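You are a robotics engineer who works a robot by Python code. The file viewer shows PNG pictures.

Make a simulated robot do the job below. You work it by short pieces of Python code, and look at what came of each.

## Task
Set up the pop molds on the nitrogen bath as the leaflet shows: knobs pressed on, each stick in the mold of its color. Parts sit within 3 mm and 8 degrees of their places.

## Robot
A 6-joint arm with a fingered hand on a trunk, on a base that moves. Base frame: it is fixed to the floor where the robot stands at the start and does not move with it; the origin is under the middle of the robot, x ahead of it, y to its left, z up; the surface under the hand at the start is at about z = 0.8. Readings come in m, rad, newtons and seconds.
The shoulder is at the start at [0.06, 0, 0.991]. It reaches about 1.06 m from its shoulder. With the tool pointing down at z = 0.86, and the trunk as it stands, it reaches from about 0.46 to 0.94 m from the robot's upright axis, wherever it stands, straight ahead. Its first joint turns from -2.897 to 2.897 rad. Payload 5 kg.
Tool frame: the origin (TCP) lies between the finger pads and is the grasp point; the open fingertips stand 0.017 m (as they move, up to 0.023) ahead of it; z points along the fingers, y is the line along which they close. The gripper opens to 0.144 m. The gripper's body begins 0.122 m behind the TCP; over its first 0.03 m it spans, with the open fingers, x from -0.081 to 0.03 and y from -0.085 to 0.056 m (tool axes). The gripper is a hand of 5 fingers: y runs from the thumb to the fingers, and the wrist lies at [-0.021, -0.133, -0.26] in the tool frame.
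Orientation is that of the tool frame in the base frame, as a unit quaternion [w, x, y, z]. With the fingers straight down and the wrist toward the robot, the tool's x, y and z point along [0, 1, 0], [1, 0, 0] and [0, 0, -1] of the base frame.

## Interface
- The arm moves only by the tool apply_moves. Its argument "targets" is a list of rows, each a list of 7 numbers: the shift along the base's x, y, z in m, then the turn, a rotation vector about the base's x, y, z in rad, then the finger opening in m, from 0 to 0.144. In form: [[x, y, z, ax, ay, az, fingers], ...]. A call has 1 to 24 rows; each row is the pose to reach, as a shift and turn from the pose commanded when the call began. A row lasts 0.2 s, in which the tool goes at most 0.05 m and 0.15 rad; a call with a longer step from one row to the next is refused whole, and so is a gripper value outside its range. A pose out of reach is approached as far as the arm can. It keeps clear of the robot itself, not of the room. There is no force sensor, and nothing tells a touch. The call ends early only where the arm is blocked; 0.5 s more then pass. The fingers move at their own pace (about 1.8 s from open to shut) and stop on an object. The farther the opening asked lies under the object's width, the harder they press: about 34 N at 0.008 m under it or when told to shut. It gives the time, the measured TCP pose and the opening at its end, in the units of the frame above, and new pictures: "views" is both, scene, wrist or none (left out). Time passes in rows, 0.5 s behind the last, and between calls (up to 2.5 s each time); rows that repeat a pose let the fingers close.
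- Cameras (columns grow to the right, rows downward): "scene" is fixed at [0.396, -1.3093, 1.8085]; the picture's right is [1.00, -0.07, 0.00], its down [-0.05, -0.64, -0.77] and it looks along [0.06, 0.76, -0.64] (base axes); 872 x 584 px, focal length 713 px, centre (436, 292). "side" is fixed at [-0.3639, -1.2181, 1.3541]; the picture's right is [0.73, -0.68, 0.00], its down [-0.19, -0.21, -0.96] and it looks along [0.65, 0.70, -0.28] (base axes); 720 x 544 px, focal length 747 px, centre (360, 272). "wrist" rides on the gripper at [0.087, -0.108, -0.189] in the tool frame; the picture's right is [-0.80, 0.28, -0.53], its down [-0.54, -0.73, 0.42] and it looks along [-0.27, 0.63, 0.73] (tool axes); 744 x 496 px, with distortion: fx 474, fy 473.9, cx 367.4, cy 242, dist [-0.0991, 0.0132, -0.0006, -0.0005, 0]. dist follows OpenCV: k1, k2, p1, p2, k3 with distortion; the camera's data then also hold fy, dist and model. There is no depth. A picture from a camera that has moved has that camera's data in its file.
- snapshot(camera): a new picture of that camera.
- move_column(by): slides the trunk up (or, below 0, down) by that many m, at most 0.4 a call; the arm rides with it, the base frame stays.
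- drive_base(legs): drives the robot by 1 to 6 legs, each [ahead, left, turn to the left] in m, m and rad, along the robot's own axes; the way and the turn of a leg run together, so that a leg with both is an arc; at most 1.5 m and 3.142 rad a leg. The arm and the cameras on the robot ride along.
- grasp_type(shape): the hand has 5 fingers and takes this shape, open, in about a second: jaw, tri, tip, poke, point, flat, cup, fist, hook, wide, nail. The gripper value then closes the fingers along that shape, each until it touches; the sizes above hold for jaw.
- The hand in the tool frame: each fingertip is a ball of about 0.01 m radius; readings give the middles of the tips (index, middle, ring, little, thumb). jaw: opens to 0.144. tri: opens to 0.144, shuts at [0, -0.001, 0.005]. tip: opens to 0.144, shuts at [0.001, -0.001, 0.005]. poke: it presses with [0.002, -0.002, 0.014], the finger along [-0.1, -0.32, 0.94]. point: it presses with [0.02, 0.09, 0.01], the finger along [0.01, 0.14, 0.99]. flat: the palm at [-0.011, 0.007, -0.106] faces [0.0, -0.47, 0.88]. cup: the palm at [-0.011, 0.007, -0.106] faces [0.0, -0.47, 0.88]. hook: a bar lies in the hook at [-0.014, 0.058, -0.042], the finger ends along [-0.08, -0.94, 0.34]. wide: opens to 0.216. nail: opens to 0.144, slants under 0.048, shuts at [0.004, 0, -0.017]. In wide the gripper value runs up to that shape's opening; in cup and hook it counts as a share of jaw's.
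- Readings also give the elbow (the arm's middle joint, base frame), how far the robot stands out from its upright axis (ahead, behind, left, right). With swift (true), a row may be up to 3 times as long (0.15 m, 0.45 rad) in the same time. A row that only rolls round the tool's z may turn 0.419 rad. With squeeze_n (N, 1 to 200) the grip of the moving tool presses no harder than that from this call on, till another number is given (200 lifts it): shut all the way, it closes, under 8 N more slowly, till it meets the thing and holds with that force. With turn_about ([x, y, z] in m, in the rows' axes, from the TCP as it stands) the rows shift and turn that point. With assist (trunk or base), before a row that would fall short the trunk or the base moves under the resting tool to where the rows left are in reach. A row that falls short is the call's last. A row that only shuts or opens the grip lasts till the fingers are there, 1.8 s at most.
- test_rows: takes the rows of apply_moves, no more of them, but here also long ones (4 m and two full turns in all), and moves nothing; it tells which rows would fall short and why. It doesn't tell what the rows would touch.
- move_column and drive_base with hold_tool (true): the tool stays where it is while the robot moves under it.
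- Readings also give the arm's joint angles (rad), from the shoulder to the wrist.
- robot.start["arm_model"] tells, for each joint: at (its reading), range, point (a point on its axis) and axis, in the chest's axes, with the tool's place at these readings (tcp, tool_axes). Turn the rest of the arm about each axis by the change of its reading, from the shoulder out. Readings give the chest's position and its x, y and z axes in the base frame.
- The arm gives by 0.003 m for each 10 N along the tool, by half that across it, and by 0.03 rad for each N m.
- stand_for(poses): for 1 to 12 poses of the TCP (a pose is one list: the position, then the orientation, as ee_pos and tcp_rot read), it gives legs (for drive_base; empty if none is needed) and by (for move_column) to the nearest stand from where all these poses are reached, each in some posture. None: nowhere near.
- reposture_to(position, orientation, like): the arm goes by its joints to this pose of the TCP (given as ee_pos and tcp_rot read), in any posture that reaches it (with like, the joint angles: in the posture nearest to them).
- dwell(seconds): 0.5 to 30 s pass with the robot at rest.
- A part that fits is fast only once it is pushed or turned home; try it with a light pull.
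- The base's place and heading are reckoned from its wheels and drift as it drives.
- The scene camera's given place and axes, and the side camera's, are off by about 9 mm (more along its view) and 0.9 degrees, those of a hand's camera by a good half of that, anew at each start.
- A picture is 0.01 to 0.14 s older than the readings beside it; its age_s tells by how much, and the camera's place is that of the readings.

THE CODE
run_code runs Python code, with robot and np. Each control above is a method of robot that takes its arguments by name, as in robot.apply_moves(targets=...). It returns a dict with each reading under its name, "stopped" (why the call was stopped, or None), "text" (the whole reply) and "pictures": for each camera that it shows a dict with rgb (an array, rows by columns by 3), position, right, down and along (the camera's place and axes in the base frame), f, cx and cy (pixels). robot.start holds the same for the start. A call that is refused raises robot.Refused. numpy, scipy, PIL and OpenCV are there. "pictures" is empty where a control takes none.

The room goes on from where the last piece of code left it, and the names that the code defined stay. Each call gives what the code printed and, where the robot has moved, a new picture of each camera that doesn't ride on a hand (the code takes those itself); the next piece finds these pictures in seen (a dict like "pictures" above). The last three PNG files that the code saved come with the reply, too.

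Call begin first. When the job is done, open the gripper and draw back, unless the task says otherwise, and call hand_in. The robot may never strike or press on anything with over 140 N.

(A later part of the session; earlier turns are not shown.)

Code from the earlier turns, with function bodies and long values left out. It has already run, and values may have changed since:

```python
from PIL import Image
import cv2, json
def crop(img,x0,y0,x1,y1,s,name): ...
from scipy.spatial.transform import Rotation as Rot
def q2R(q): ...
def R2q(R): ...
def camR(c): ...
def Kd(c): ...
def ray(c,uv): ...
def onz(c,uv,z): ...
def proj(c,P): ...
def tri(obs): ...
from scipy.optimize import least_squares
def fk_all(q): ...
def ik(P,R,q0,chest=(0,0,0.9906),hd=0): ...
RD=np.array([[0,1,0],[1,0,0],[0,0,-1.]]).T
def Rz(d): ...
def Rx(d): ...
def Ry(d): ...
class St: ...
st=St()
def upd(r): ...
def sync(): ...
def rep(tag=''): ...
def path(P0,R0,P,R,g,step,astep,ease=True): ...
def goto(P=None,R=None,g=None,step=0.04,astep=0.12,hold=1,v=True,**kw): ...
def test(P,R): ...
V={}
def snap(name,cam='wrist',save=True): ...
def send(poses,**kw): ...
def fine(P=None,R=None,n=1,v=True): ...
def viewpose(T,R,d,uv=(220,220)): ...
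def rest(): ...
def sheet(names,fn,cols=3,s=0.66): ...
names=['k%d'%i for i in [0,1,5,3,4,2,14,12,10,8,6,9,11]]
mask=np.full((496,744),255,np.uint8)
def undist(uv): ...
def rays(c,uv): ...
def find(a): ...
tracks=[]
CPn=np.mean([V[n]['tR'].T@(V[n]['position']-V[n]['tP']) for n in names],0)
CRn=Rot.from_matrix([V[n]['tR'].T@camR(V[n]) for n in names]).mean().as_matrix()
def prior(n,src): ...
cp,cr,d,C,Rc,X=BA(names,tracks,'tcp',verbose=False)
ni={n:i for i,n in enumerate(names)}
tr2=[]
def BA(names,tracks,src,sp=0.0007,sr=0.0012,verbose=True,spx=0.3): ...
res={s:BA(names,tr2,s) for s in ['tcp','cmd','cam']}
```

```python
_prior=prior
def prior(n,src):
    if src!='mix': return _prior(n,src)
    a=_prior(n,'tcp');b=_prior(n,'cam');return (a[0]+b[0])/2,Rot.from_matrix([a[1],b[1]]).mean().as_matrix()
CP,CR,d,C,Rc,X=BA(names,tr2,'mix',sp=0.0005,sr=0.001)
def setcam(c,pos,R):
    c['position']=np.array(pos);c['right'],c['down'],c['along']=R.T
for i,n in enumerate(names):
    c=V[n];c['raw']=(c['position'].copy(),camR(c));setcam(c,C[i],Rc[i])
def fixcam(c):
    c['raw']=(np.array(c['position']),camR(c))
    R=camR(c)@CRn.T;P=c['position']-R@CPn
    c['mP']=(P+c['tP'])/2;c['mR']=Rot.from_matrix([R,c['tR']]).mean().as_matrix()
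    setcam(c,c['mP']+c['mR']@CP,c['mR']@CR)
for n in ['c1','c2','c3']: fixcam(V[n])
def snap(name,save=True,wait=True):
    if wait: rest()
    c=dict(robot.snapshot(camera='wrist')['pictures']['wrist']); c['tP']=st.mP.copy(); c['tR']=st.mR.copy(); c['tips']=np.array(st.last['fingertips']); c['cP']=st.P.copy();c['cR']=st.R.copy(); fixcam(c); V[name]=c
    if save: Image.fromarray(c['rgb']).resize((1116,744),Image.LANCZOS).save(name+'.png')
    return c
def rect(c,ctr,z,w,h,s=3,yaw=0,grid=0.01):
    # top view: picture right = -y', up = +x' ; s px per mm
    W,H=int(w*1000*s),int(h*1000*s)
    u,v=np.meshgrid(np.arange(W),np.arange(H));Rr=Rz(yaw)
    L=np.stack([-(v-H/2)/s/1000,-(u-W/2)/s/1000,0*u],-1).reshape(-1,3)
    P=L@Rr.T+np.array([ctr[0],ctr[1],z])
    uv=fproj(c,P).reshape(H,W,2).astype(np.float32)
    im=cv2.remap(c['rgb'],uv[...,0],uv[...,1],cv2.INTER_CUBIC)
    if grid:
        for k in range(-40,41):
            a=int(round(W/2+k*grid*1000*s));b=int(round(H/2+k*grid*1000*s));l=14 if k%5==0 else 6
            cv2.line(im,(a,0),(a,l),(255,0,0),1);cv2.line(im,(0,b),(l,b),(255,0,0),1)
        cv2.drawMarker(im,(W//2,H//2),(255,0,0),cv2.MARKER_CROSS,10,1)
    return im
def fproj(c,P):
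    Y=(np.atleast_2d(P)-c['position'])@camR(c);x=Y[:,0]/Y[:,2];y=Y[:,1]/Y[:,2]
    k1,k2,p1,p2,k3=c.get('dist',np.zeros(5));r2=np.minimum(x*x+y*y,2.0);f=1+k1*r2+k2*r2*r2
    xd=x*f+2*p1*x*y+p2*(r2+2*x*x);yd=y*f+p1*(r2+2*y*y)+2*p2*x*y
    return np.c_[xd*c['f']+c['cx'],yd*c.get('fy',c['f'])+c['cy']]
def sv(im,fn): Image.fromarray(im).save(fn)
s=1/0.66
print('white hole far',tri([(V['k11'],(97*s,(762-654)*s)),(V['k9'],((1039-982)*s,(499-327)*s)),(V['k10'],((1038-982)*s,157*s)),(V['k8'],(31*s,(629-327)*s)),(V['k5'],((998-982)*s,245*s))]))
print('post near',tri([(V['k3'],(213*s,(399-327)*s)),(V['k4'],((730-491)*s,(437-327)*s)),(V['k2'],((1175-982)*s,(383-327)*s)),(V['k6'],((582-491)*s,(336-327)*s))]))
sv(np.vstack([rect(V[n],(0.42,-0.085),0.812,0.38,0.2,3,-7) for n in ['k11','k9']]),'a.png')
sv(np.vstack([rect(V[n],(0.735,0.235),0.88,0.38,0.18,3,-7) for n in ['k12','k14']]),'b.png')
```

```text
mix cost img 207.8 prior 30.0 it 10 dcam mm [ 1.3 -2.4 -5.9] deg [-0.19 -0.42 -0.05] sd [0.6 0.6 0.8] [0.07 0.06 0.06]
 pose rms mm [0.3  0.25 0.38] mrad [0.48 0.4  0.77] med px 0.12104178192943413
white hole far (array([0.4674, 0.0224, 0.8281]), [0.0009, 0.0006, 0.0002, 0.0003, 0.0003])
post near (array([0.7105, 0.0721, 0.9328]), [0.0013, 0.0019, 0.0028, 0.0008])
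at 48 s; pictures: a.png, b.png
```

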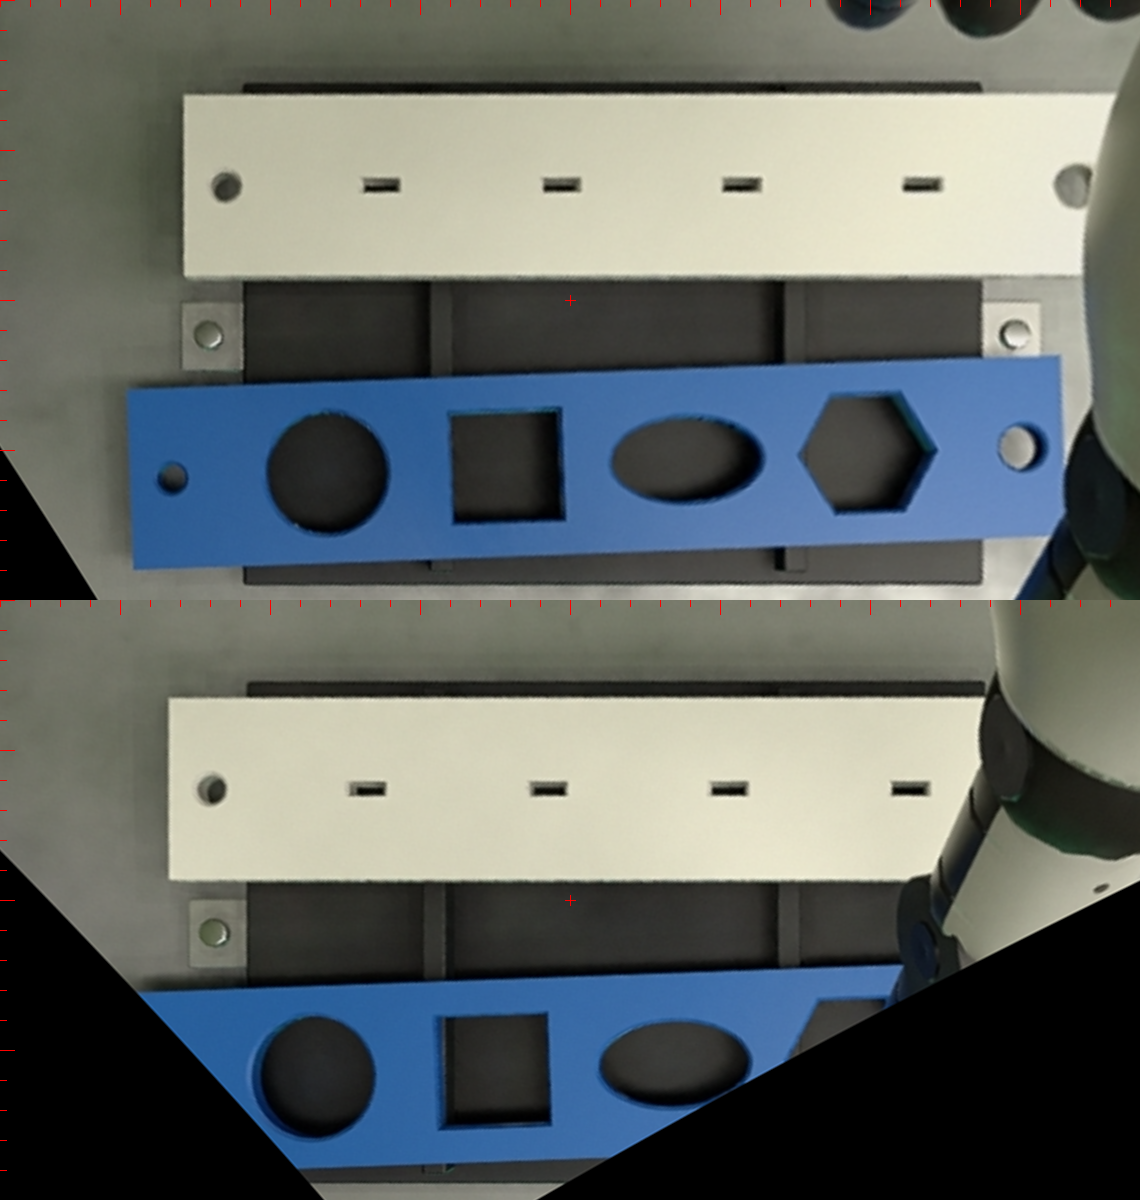

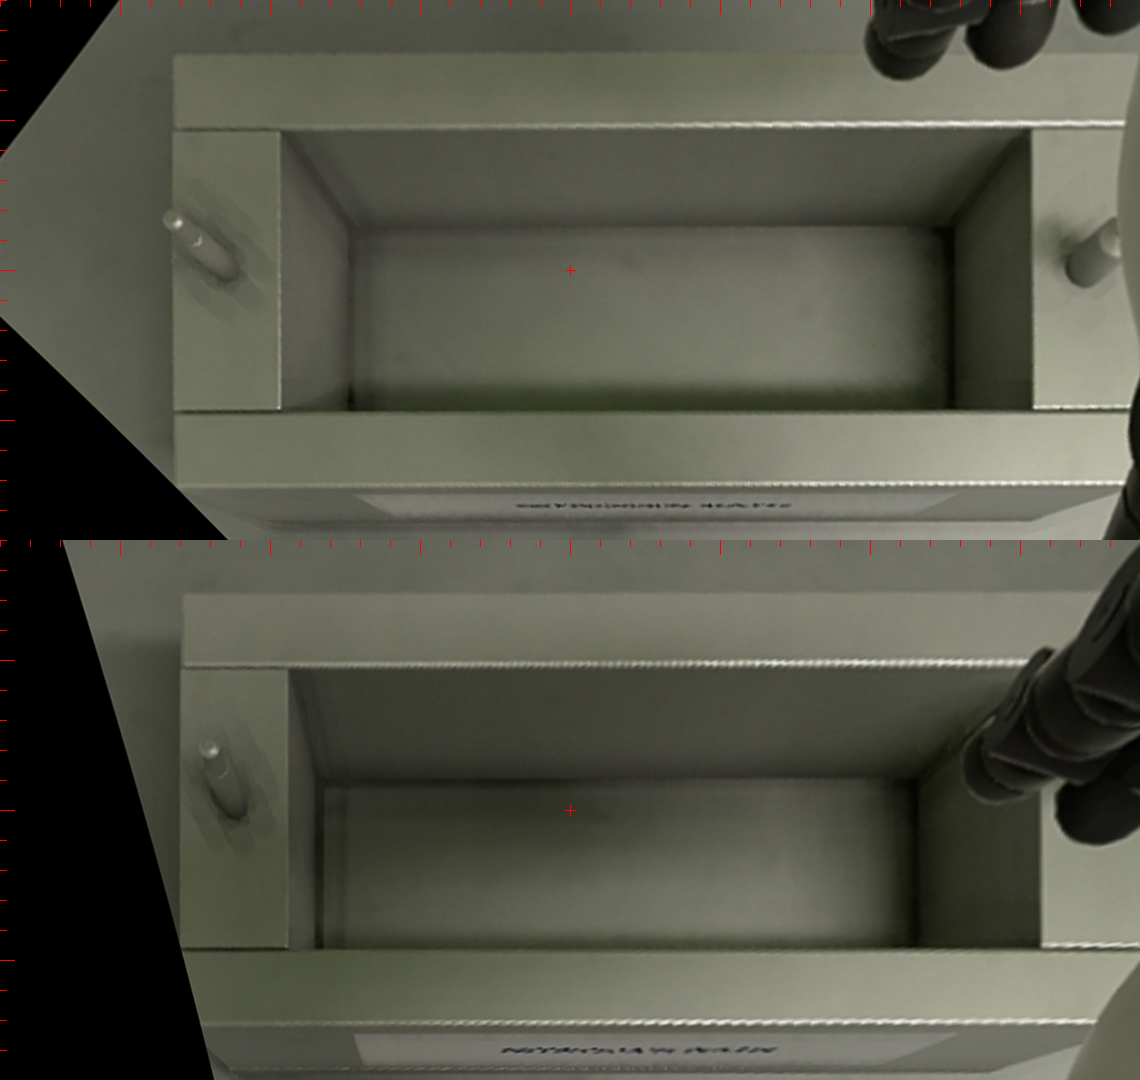

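```python
from scipy.ndimage import map_coordinates, gaussian_filter
def seg(a,b,n=None,m=0.08):
    a=np.array(a,float);b=np.array(b,float);n=n or 12
    t=np.linspace(m,1-m,n)[:,None];return np.c_[a+(b-a)*t,np.tile((b-a)/np.linalg.norm(b-a),(n,1))]
def poly(pts,n=8,m=0.15):
    return np.vstack([seg(pts[i],pts[(i+1)%len(pts)],n,m) for i in range(len(pts))])
def ell(cx,cy,z,a,b,n=24,t0=0,t1=360):
    t=np.radians(np.linspace(t0,t1,n,endpoint=False));T=np.c_[-a*np.sin(t),b*np.cos(t),0*t]
    return np.c_[cx+a*np.cos(t),cy+b*np.sin(t),z+0*t,T/np.linalg.norm(T,axis=1,keepdims=True)]
def box(cx,cy,z,a,b,n=8,m=0.15): return poly([(cx-a,cy-b,z),(cx+a,cy-b,z),(cx+a,cy+b,z),(cx-a,cy+b,z)],n,m)
def place(E,P,R): return np.c_[E[:,:3]@R.T+np.array(P),E[:,3:]@R.T]
def getimg(c):
    if 'sm' not in c: c['sm']=gaussian_filter(c['rgb'].astype(float),(0.6,0.6,0))
    return c['sm']
def measure(c,E,r,thr=4,msk=None):
    uv=fproj(c,E[:,:3]);t=fproj(c,E[:,:3]+1e-4*E[:,3:])-uv;t/=np.linalg.norm(t,axis=1,keepdims=True)+1e-12;nn=np.c_[-t[:,1],t[:,0]]
    im=getimg(c);H,W=im.shape[:2];s=np.arange(-r-1,r+1.01,0.25)
    prof=0
    for o in (-1,0,1):
        Q=uv[:,None,:]+s[None,:,None]*nn[:,None,:]+o*t[:,None,:]
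        prof=prof+np.stack([map_coordinates(im[...,k],[Q[...,1],Q[...,0]],order=1,mode='nearest') for k in range(3)],-1)/3
    g=np.linalg.norm(prof[:,4:]-prof[:,:-4],axis=2);ss=s[2:-2]
    gw=g*np.exp(-0.5*(ss/(r*1.0))**2)
    k=np.clip(gw.argmax(1),1,len(ss)-2);i=np.arange(len(k))
    for _ in range(4):
        k=np.clip(k+(g[i,k+1]>g[i,k])*1-((g[i,k-1]>g[i,k])&(g[i,k+1]<=g[i,k]))*1,1,len(ss)-2)
    a,b,d=g[i,k-1],g[i,k],g[i,k+1];off=ss[k]+0.25*np.clip(0.5*(a-d)/(a-2*b+d-1e-9),-1,1)
    ok=(b>thr)&(k>1)&(k<len(ss)-2)&(uv[:,0]>3)&(uv[:,0]<W-4)&(uv[:,1]>3)&(uv[:,1]<H-4)&(((E[:,:3]-c['position'])@camR(c))[:,2]>0.05)
    m=c.get('mask',mask if H==496 else None) if msk is None else msk
    if m is not None: ok&=m[np.clip(uv[:,1].astype(int),0,H-1),np.clip(uv[:,0].astype(int),0,W-1)]>0
    return ok,uv+off[:,None]*nn,nn
def efit(model,p0,free,views,rs=(6,4,2.5,2),thr=4,pri=None,v=True):
    # model(p,c)-> Nx6 ; p0 dict
    p=dict(p0)
    for r in rs:
        M=[measure(V[n],model(p,V[n]),r,thr) for n in views]
        def f(x):
            q=dict(p);q.update(zip(free,x))
            e=[((fproj(V[n],model(q,V[n])[:,:3])-m[1])*m[2]).sum(1)[m[0]] for n,m in zip(views,M)]
            e.append([(q[k]-p0[k])/s for k,s in (pri or {}).items()])
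            return np.concatenate(e)
        s=least_squares(f,[p[k] for k in free],loss='cauchy',f_scale=max(0.5,r/5),x_scale='jac');p.update(zip(free,map(float,s.x)))
    if v: print({k:round(p[k],4) for k in free},'n',len(s.fun),'med',np.median(np.abs(s.fun)).round(2))
    return p
def over(n,Es,s=3,pad=25,col=(255,0,255),box_=None):
    c=V[n] if isinstance(n,str) else n;uv=fproj(c,Es[:,:3]);H,W=c['rgb'].shape[:2]
    x0,y0=np.maximum(uv.min(0)-pad,0).astype(int);x1,y1=np.minimum(uv.max(0)+pad,[W,H]).astype(int)
    if box_: x0,y0,x1,y1=box_
    im=cv2.resize(c['rgb'][y0:y1,x0:x1],None,fx=s,fy=s,interpolation=cv2.INTER_CUBIC)
    for u in uv:
        a=((u-[x0,y0]+0.5)*s-0.5)
        if np.abs(a).max()<1e4: cv2.circle(im,tuple((a*16).astype(int)),14,col,-1,cv2.LINE_AA,4)
    return im
def tile(ims,fn,horiz=True):
    if horiz:
        H=max(i.shape[0] for i in ims);sv(np.hstack([np.pad(i,((0,H-i.shape[0]),(0,4),(0,0))) for i in ims]),fn)
    else:
        W=max(i.shape[1] for i in ims);sv(np.vstack([np.pad(i,((0,4),(0,W-i.shape[1]),(0,0))) for i in ims]),fn)
def poseof(p): return np.array([p['x'],p['y'],p['z']]),Rz(p['yaw'])@Rx(p.get('rx',0))@Ry(p.get('ry',0))
def outline(p): 
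    a,b=p['W']/2,p['L']/2
    return np.vstack([seg((a,-b,0),(a,b,0),40,0.02),seg((-a,-b,0),(-a,b,0),40,0.02),seg((-a,b,0),(a,b,0),12),seg((-a,-b,0),(a,-b,0),12)])
def white_l(p): return np.vstack([outline(p),ell(0,p['D']/2,0,p['r1'],p['r1'],16),ell(0,-p['D']/2,0,p['r2'],p['r2'],16)]+[box(0,k*p['S'],0,p['sa'],p['sb'],3,0.3) for k in (-1.5,-.5,.5,1.5)])
def hexpts(cx,cy,z,R): return [(cx+R*np.sin(a),cy+R*np.cos(a),z) for a in np.radians(np.arange(6)*60)]
def blue_l(p): return np.vstack([outline(p),ell(0,p['D']/2,0,p['r1'],p['r1'],16),ell(0,-p['D']/2,0,p['r2'],p['r2'],16),ell(0,1.5*p['S'],0,p['rc'],p['rc']),box(0,.5*p['S'],0,p['sq'],p['sq']),ell(0,-.5*p['S'],0,p['oa'],p['ob']),poly(hexpts(0,-1.5*p['S'],0,p['hx']),5)])
white_m=lambda p,c=None: place(white_l(p),*poseof(p))
blue_m=lambda p,c=None: place(blue_l(p),*poseof(p))
h=np.array([0.4674,0.0224,0.828])+Rz(-7)@[0,-0.135,0]
pw=dict(x=h[0],y=h[1],z=0.828,yaw=-7,W=0.058,L=0.298,D=0.27,S=0.0575,r1=0.0047,r2=0.007,sa=0.0023,sb=0.006)
wv=['k11','k9','k10','k8','c1','c2']
pw=efit(white_m,pw,['x','y','z','yaw'],wv,rs=(10,6,4))
pw=efit(white_m,pw,list(pw),wv)
h=np.array([pw['x'],pw['y'],pw['z']])+Rz(-7)@[-0.0885,0.018,0]
pb=dict(x=h[0],y=h[1],z=pw['z'],yaw=-5,W=pw['W'],L=pw['L'],D=pw['D'],S=pw['S'],r1=0.0047,r2=0.007,rc=0.0195,sq=0.018,oa=0.014,ob=0.0245,hx=0.022)
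bv=['k11','k9','k10','c1','c2']
pb=efit(blue_m,pb,['x','y','z','yaw'],bv,rs=(10,6,4))
pb=efit(blue_m,pb,list(pb),bv)
tile([over(n,np.vstack([white_m(pw),blue_m(pb)]),3) for n in ['k11']],'a.png')
tile([over(n,np.vstack([white_m(pw),blue_m(pb)]),3) for n in ['k10']],'b.png')
```

```text
{'x': 0.4508, 'y': -0.1129, 'z': 0.8299, 'yaw': -6.9087} n 781 med 0.31
{'x': 0.4511, 'y': -0.1134, 'z': 0.8284, 'yaw': -6.9143, 'W': 0.0584, 'L': 0.2998, 'D': 0.2728, 'S': 0.0577, 'r1': 0.0045, 'r2': 0.0072, 'sa': 0.0022, 'sb': 0.006} n 780 med 0.22
{'x': 0.3648, 'y': -0.0854, 'z': 0.8277, 'yaw': -4.848} n 648 med 0.35
{'x': 0.3649, 'y': -0.0854, 'z': 0.8275, 'yaw': -4.8676, 'W': 0.0583, 'L': 0.2993, 'D': 0.2715, 'S': 0.0579, 'r1': 0.005, 'r2': 0.006, 'rc': 0.0196, 'sq': 0.0181, 'oa': 0.0138, 'ob': 0.0245, 'hx': 0.0223} n 648 med 0.28
at 48 s; pictures: a.png, b.png
```

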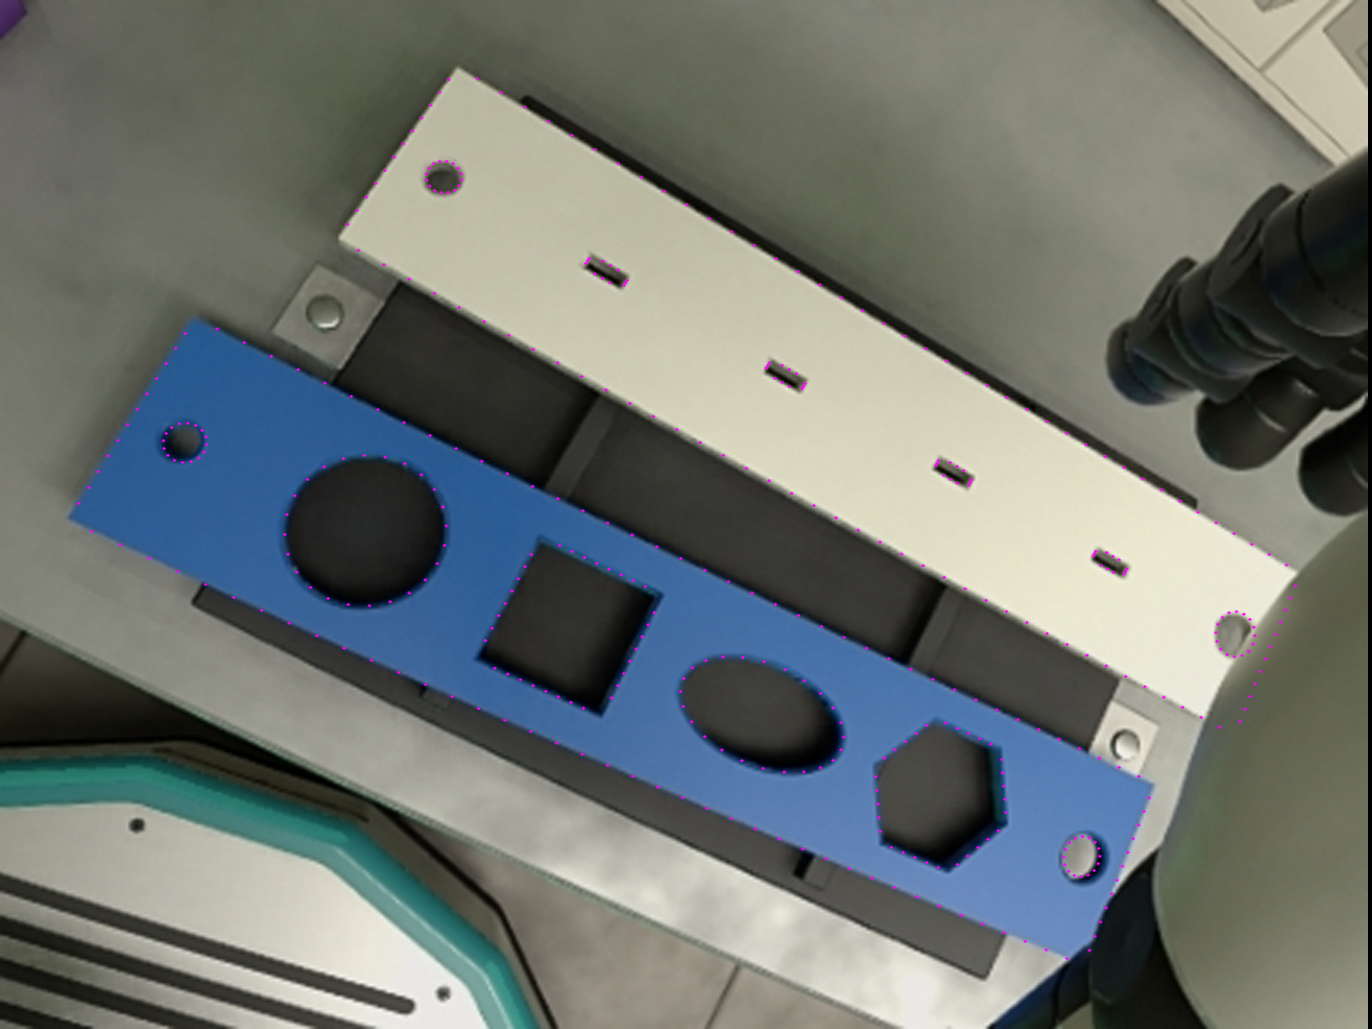

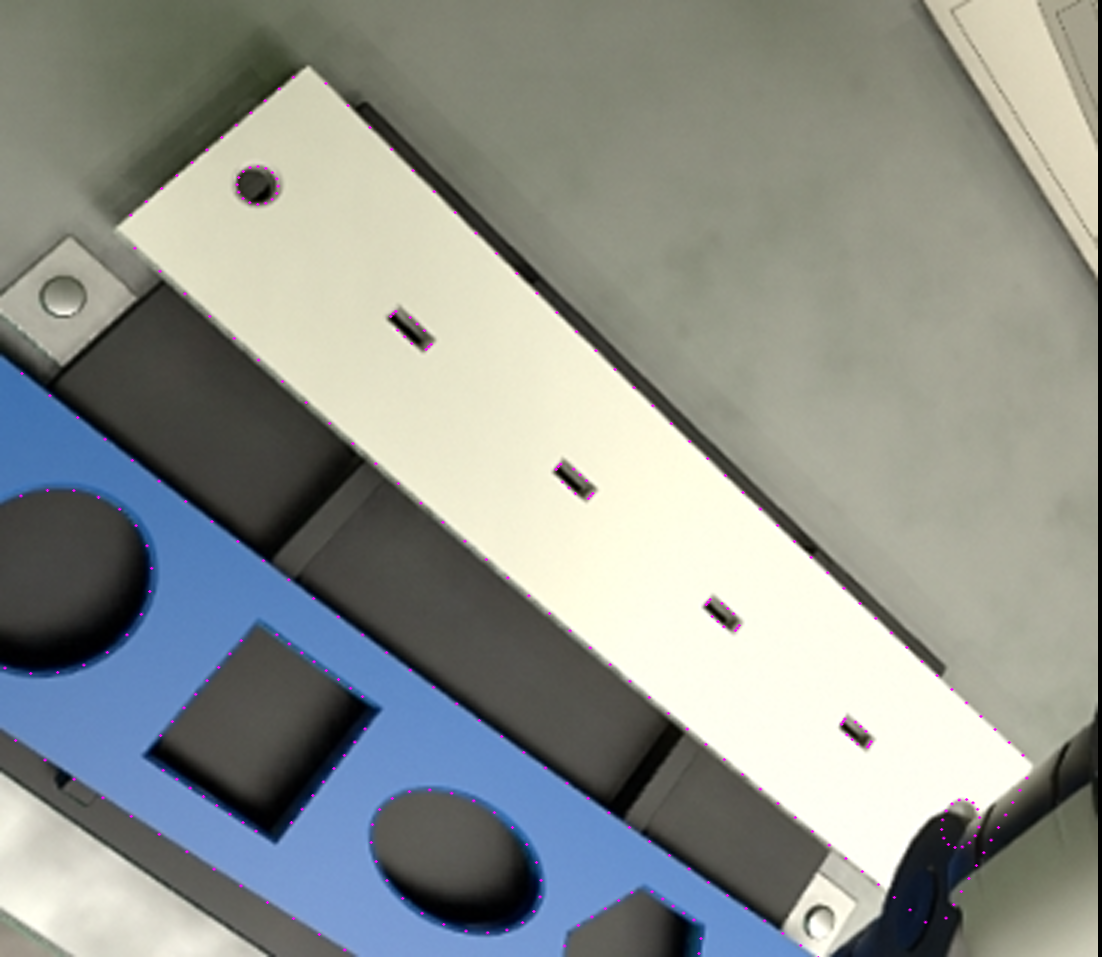

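```python
def bath_l(p):
    a,b,ai,bi=p['W']/2,p['L']/2,p['Wi']/2,p['Li']/2
    return np.vstack([seg((a,-b,0),(a,b,0),30,0.02),seg((-a,-b,0),(-a,b,0),30,0.02),seg((-a,b,0),(a,b,0),16),seg((-a,-b,0),(a,-b,0),16),
      seg((ai,-b,0),(ai,b,0),30,0.02),seg((-ai,-b,0),(-ai,b,0),30,0.02),seg((-ai,bi,0),(ai,bi,0),16),seg((-ai,-bi,0),(ai,-bi,0),16)])
bath_m=lambda p,c=None: place(bath_l(p),*poseof(p))
h=np.array([0.735,0.235,0])+Rz(-7)@[0,-0.028,0]
pt=dict(x=h[0],y=h[1],z=0.89,yaw=-7,W=0.138,L=0.31,Wi=0.09,Li=0.243)
tv=['k0','k1','k5','k3','k4','k2','k14','k12','c3']
pt=efit(bath_m,pt,['x','y','z','yaw'],tv,rs=(12,8,6),thr=2)
pt=efit(bath_m,pt,list(pt),tv,thr=2)
tile([over(n,bath_m(pt),3) for n in ['c3']],'a.png')
tile([over(n,bath_m(pt),3) for n in ['k12']],'b.png')
```

```text
{'x': 0.7268, 'y': 0.2081, 'z': 0.8936, 'yaw': -6.8693} n 1238 med 0.58
{'x': 0.7268, 'y': 0.2078, 'z': 0.8936, 'yaw': -6.8524, 'W': 0.1388, 'L': 0.3095, 'Wi': 0.0907, 'Li': 0.2402} n 1237 med 0.31
at 48 s; pictures: a.png, b.png
```

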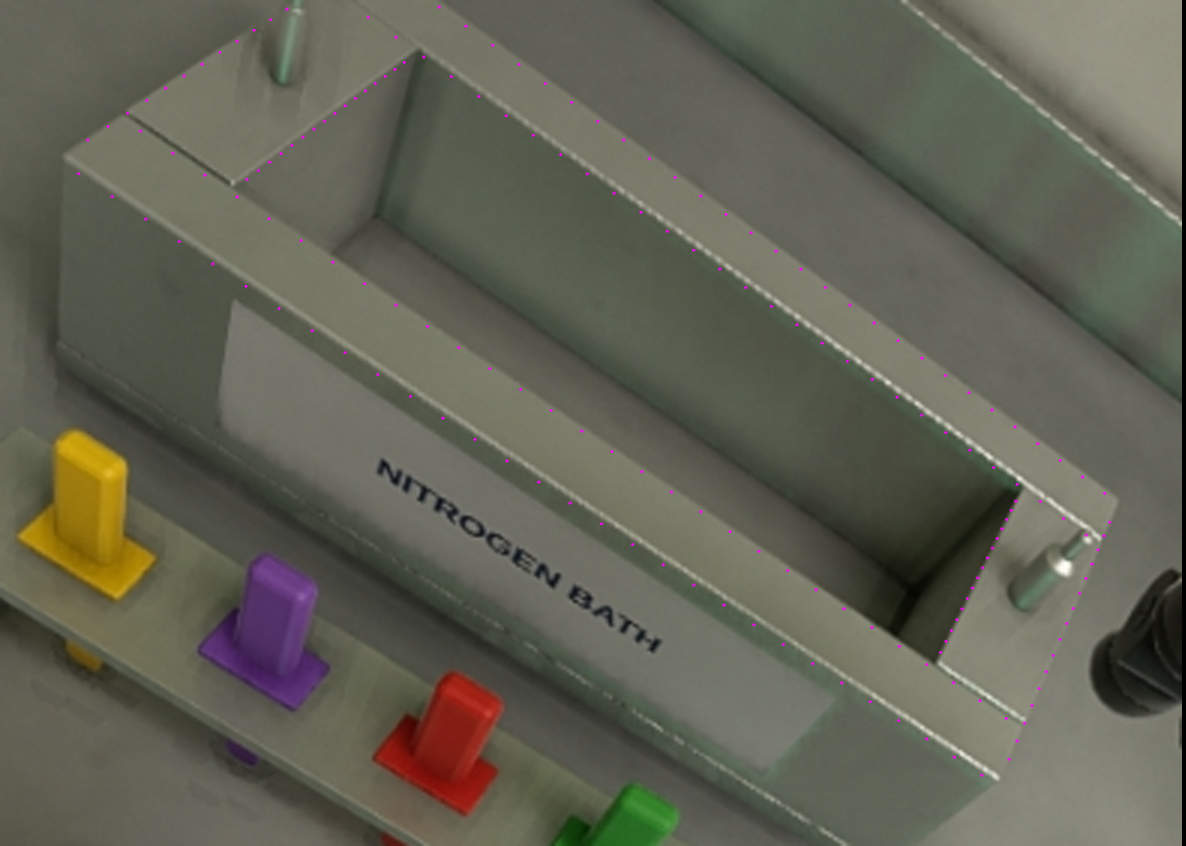

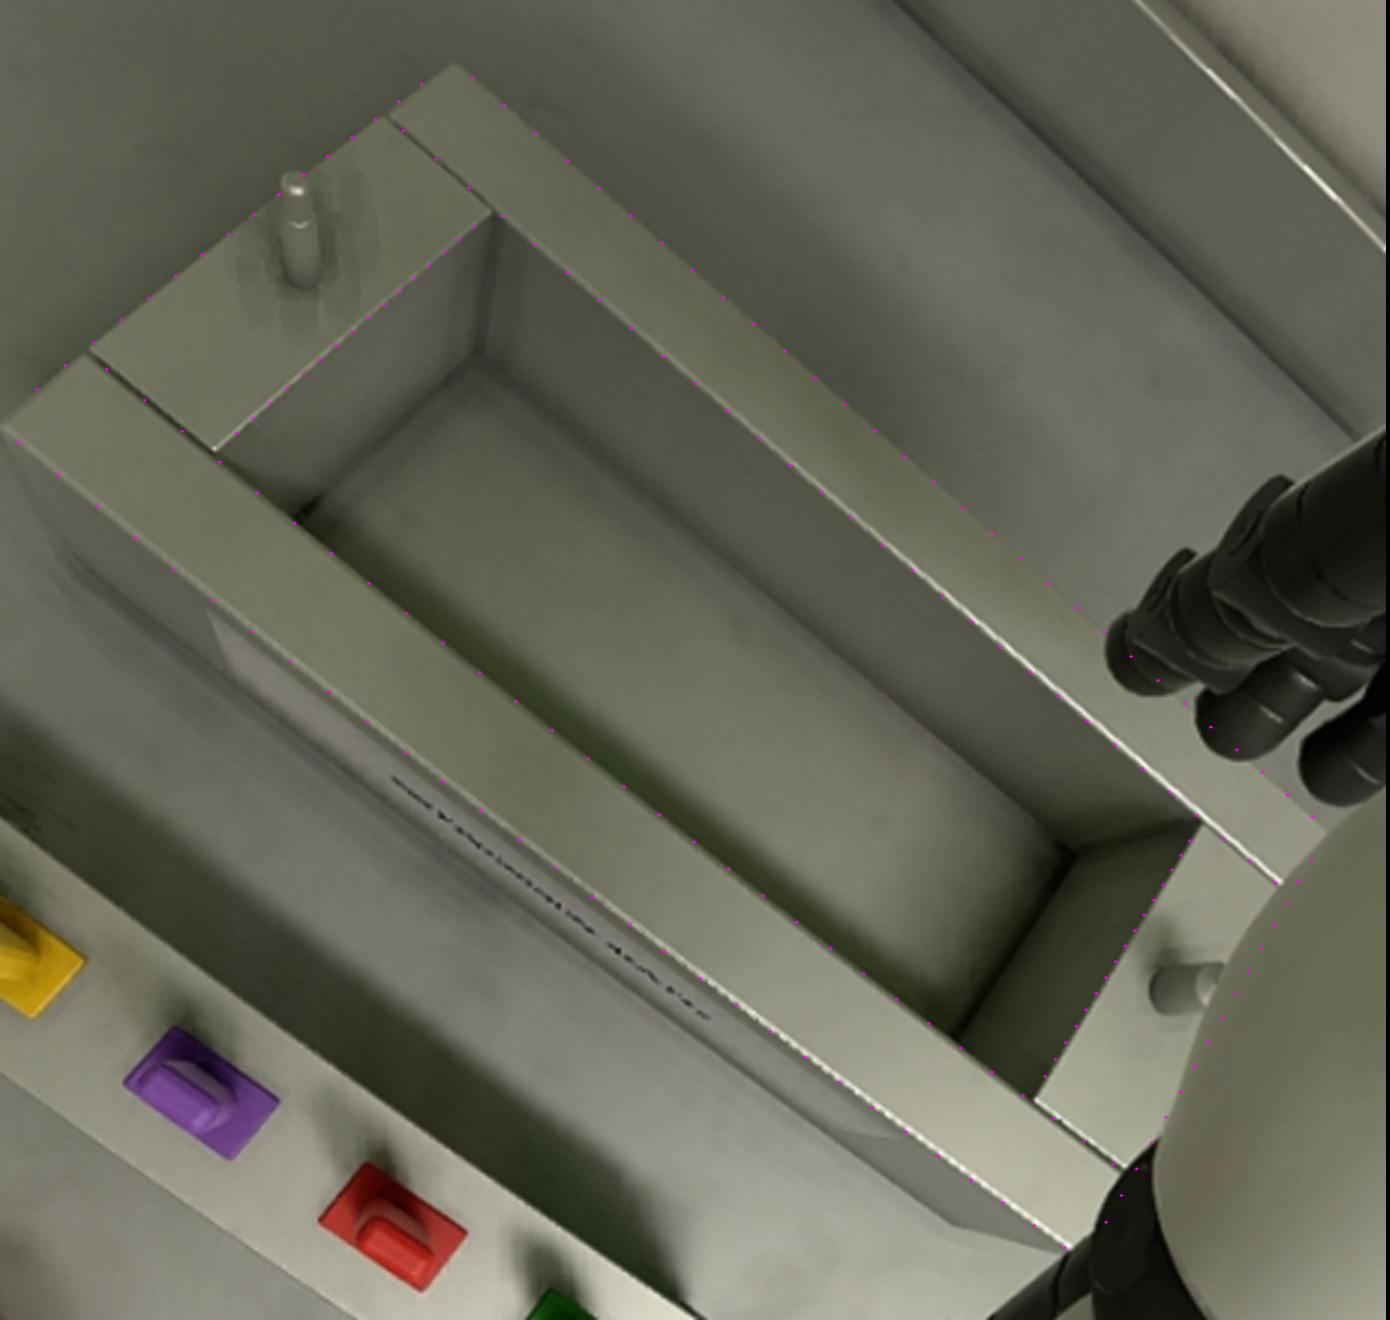

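```python
def vrect(c,P,w,z0,z1,s=8,grid=0.005,dirv=None):
    c=V[c] if isinstance(c,str) else c
    d=np.array(P[:2])-c['position'][:2];d/=np.linalg.norm(d);r=np.array([d[1],-d[0],0]) if dirv is None else np.array(dirv)
    W,H=int(w*1000*s),int((z1-z0)*1000*s);u,v=np.meshgrid(np.arange(W),np.arange(H))
    Q=np.array([P[0],P[1],z1])+((u.ravel()-W/2)/s/1000)[:,None]*r-(v.ravel()/s/1000)[:,None]*np.array([0,0,1])
    uv=fproj(c,Q).reshape(H,W,2).astype(np.float32);im=cv2.remap(c['rgb'],uv[...,0],uv[...,1],cv2.INTER_CUBIC)
    for z in np.arange(np.ceil(z0/grid)*grid,z1,grid):
        b=int(round((z1-z)*1000*s));big=round(z/grid)%2==0;cv2.line(im,(0,b),(12 if big else 6,b),(255,0,0),1)
        if big: cv2.putText(im,'%d'%round(z*1000),(13,b+4),cv2.FONT_HERSHEY_SIMPLEX,0.35,(255,255,0),1)
    for k in range(-20,21):
        a=int(round(W/2+k*grid*1000*s));cv2.line(im,(a,0),(a,14 if k==0 else 7),(255,0,0),1);cv2.line(im,(a,H-1),(a,H-(14 if k==0 else 7)),(255,0,0),1)
    return im
def bp(p,x,y,z=0):
    P,R=poseof(p);return P+R@np.array([x,y,z])
pN=bp(pt,0,-0.136);pF=bp(pt,0,0.136);print(pN,pF)
tile([vrect(n,pN,0.03,0.885,0.945) for n in ['k3','k4','k2','k6','c2','k8']],'a.png')
tile([vrect(n,pF,0.03,0.885,0.945) for n in ['k3','k12','k14','k5','c3']],'b.png')
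```

```text
[0.7106 0.0728 0.8936] [0.743  0.3428 0.8936]
at 48 s; pictures: a.png, b.png
```

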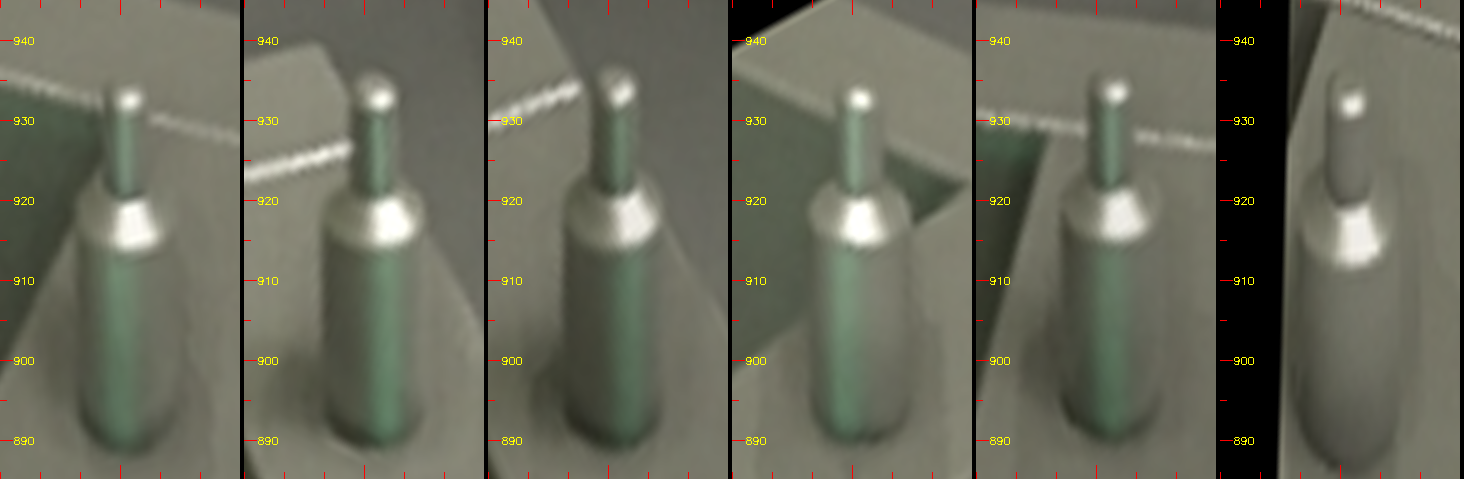

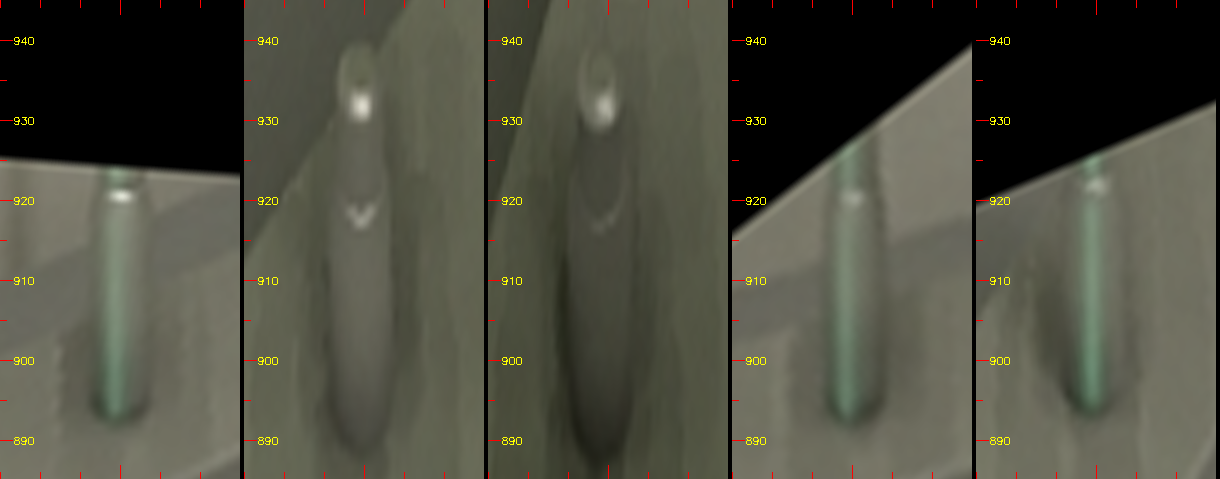

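```python
goto((0.40,-0.10,0.97),Rz(-5)@RD)
r=upd(robot.grasp_type(shape='tri')); print(r['gripper_width'],r['fingertips'])
def grip(g,n=3,v=True,**kw):
    r=send([(st.P,st.R,g)]*n,**kw)
    if v: print('grip',g,'->',r['gripper_width'],r['fingertips'])
    return r
TIPS={}
for g in [0.1,0.08,0.07,0.058,0.045,0.03,0.015]:
    r=grip(g); TIPS['tri',g]=r['fingertips']
    if g in (0.058,0.03): snap('t%d'%(g*1000))
grip(0.07)
```

```text
t 49.4 P [ 0.4004 -0.1004  0.9711] dP mm [ 0.4 -0.4  1.1] dR deg [-0.08  0.08 -0.11] w 0.1437 q [ 0.5  -0.33  0.    1.97  0.01  1.08 -0.81] stop None
0.1422 [[0.0115, 0.0808, 0.0044], [-0.0129, 0.0824, 0.0061], [-0.036, -0.0105, -0.0706], [-0.0518, -0.0123, -0.0799], [0.0001, -0.0832, 0.0023]]
grip 0.1 -> 0.099 [[0.0121, 0.0602, 0.0064], [-0.0129, 0.0602, 0.0061], [-0.0351, -0.0093, -0.0796], [-0.0504, -0.0118, -0.0872], [-0.0001, -0.0612, 0.0039]]
grip 0.08 -> 0.0792 [[0.0119, 0.0499, 0.006], [-0.0119, 0.0498, 0.005], [-0.0351, -0.0093, -0.0796], [-0.0515, -0.011, -0.0872], [0.0005, -0.0512, 0.0043]]
grip 0.07 -> 0.0699 [[0.0116, 0.0444, 0.006], [-0.0125, 0.045, 0.0053], [-0.0351, -0.0093, -0.0796], [-0.0519, -0.0112, -0.088], [-0.0003, -0.0457, 0.0045]]
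grip 0.058 -> 0.0566 [[0.0119, 0.0391, 0.0053], [-0.012, 0.0394, 0.0058], [-0.035, -0.0105, -0.0771], [-0.0508, -0.0116, -0.0874], [-0.0003, -0.0403, 0.004]]
grip 0.045 -> 0.0442 [[0.0109, 0.0327, 0.0064], [-0.0114, 0.0317, 0.005], [-0.0353, -0.0098, -0.079], [-0.052, -0.0121, -0.0878], [0.0003, -0.0346, 0.0039]]
grip 0.03 -> 0.0292 [[0.0111, 0.0236, 0.0049], [-0.0124, 0.0247, 0.0063], [-0.0352, -0.0098, -0.0772], [-0.0506, -0.0116, -0.0882], [-0.0003, -0.0261, 0.004]]
grip 0.015 -> 0.0138 [[0.0123, 0.0167, 0.0059], [-0.0117, 0.0187, 0.0058], [-0.0351, -0.0111, -0.0791], [-0.0522, -0.0116, -0.0882], [-0.0006, -0.0192, 0.004]]
grip 0.07 -> 0.0667 [[0.0116, 0.0456, 0.0057], [-0.0121, 0.0447, 0.0056], [-0.0351, -0.0111, -0.0791], [-0.0516, -0.0122, -0.0873], [-0.0004, -0.0456, 0.0043]]
at 62 s; pictures: scene, side, t58.png, t30.png
```

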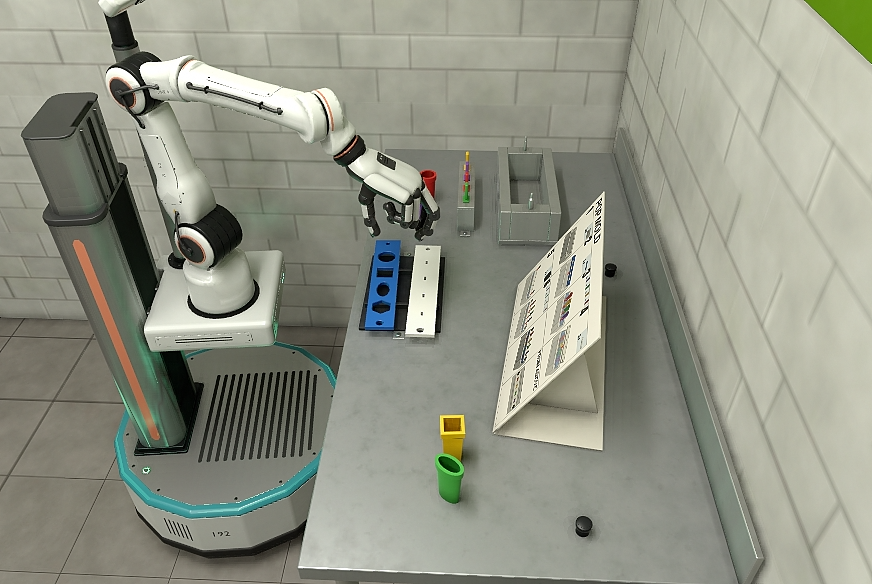

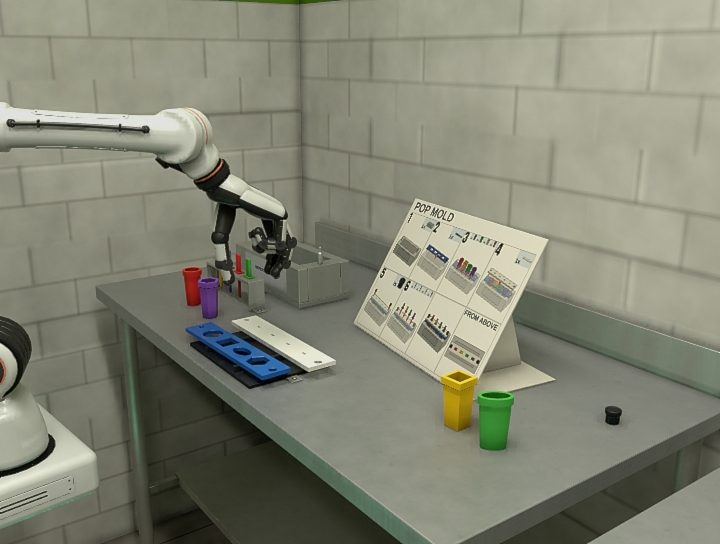

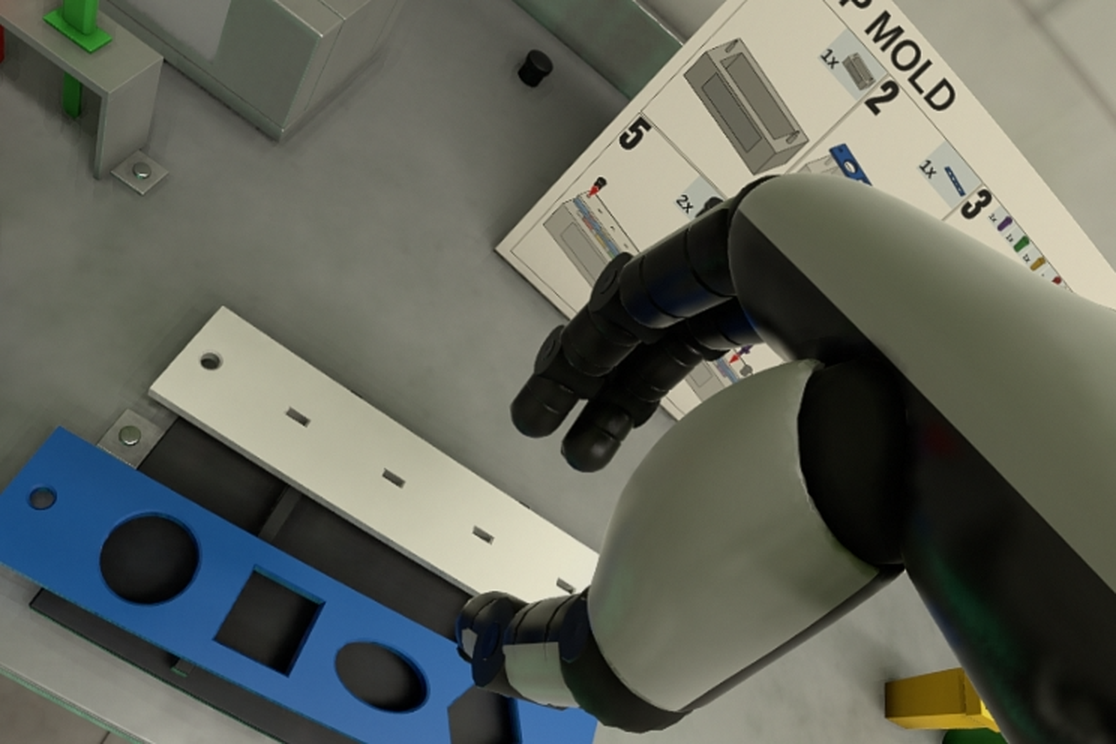

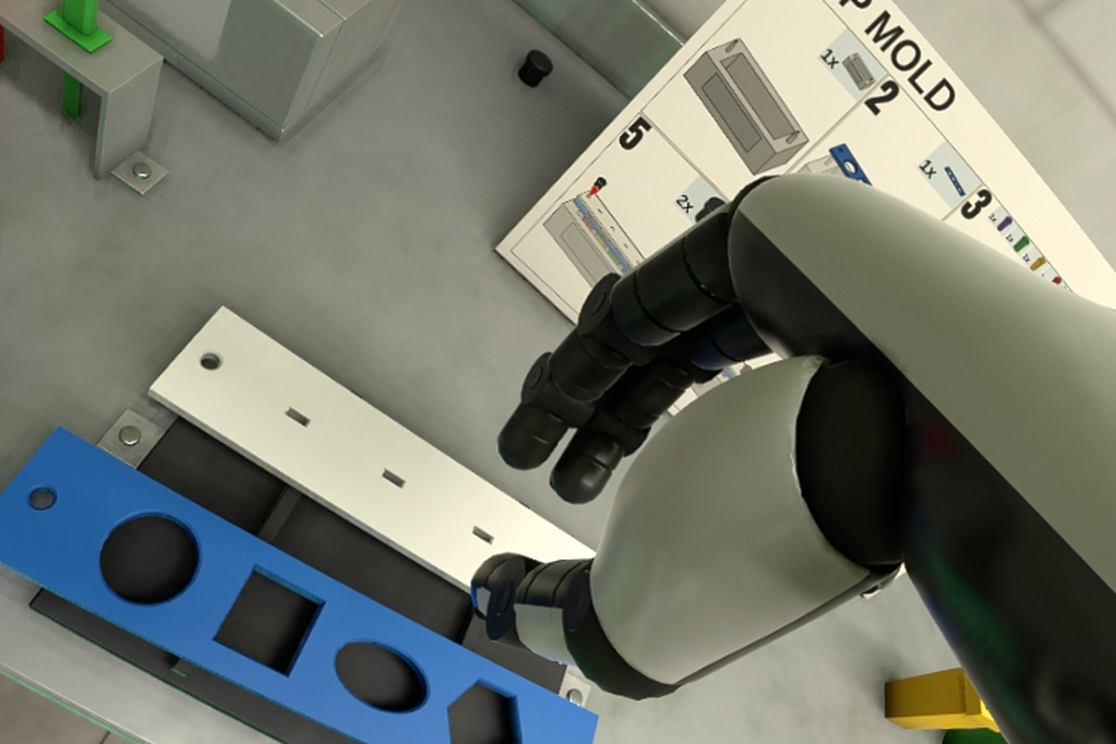

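```python
Rb=Rz(pb['yaw'])@RD
goto((pb['x'],pb['y'],0.90),Rb,g=0.068,v=False)
goto((pb['x'],pb['y'],0.855),step=0.02); c=snap('b1')
def tipsW(c): return c['tips']@c['mR'].T+c['mP']
print(tipsW(c))
q=efit(blue_m,pb,['x','y','yaw'],['b1']);q=efit(white_m,pw,['x','y','yaw'],['b1'])
tile([vrect('t58',bp(pw,-0.029,0.10),0.04,0.81,0.835,dirv=Rz(-6.9)@[0,-1,0]),vrect('t58',bp(pb,0.018,0.029),0.04,0.81,0.835,dirv=Rz(-4.9)@[0,-1,0]),vrect('b1',bp(pw,-0.029,0.05),0.04,0.81,0.835,dirv=Rz(-6.9)@[0,-1,0]),vrect('b1',bp(pb,0.018,0.029),0.04,0.81,0.835,dirv=Rz(-4.9)@[0,-1,0])],'a.png')
E=np.vstack([blue_m(pb),white_m(pw),np.c_[tipsW(c),np.zeros((5,3))]])
sv(over('b1',E,2,box_=(0,0,744,496)),'b1.png')
```

```text
t 64.6 P [ 0.3656 -0.0857  0.8562] dP mm [ 0.7 -0.3  1.2] dR deg [ 0.01  0.16 -0.24] w 0.0676 q [ 0.51 -0.41  0.    2.31  0.19  0.79 -0.87] stop None
[[ 0.4105 -0.0797  0.8512]
 [ 0.4086 -0.1024  0.8509]
 [ 0.3516 -0.1204  0.9359]
 [ 0.349  -0.1367  0.9441]
 [ 0.3207 -0.0824  0.8533]]
{'x': 0.3656, 'y': -0.0854, 'yaw': -4.8451} n 138 med 0.38
{'x': 0.4519, 'y': -0.1137, 'yaw': -6.5922} n 77 med 0.26
at 65 s; pictures: scene, side, a.png, b1.png
```

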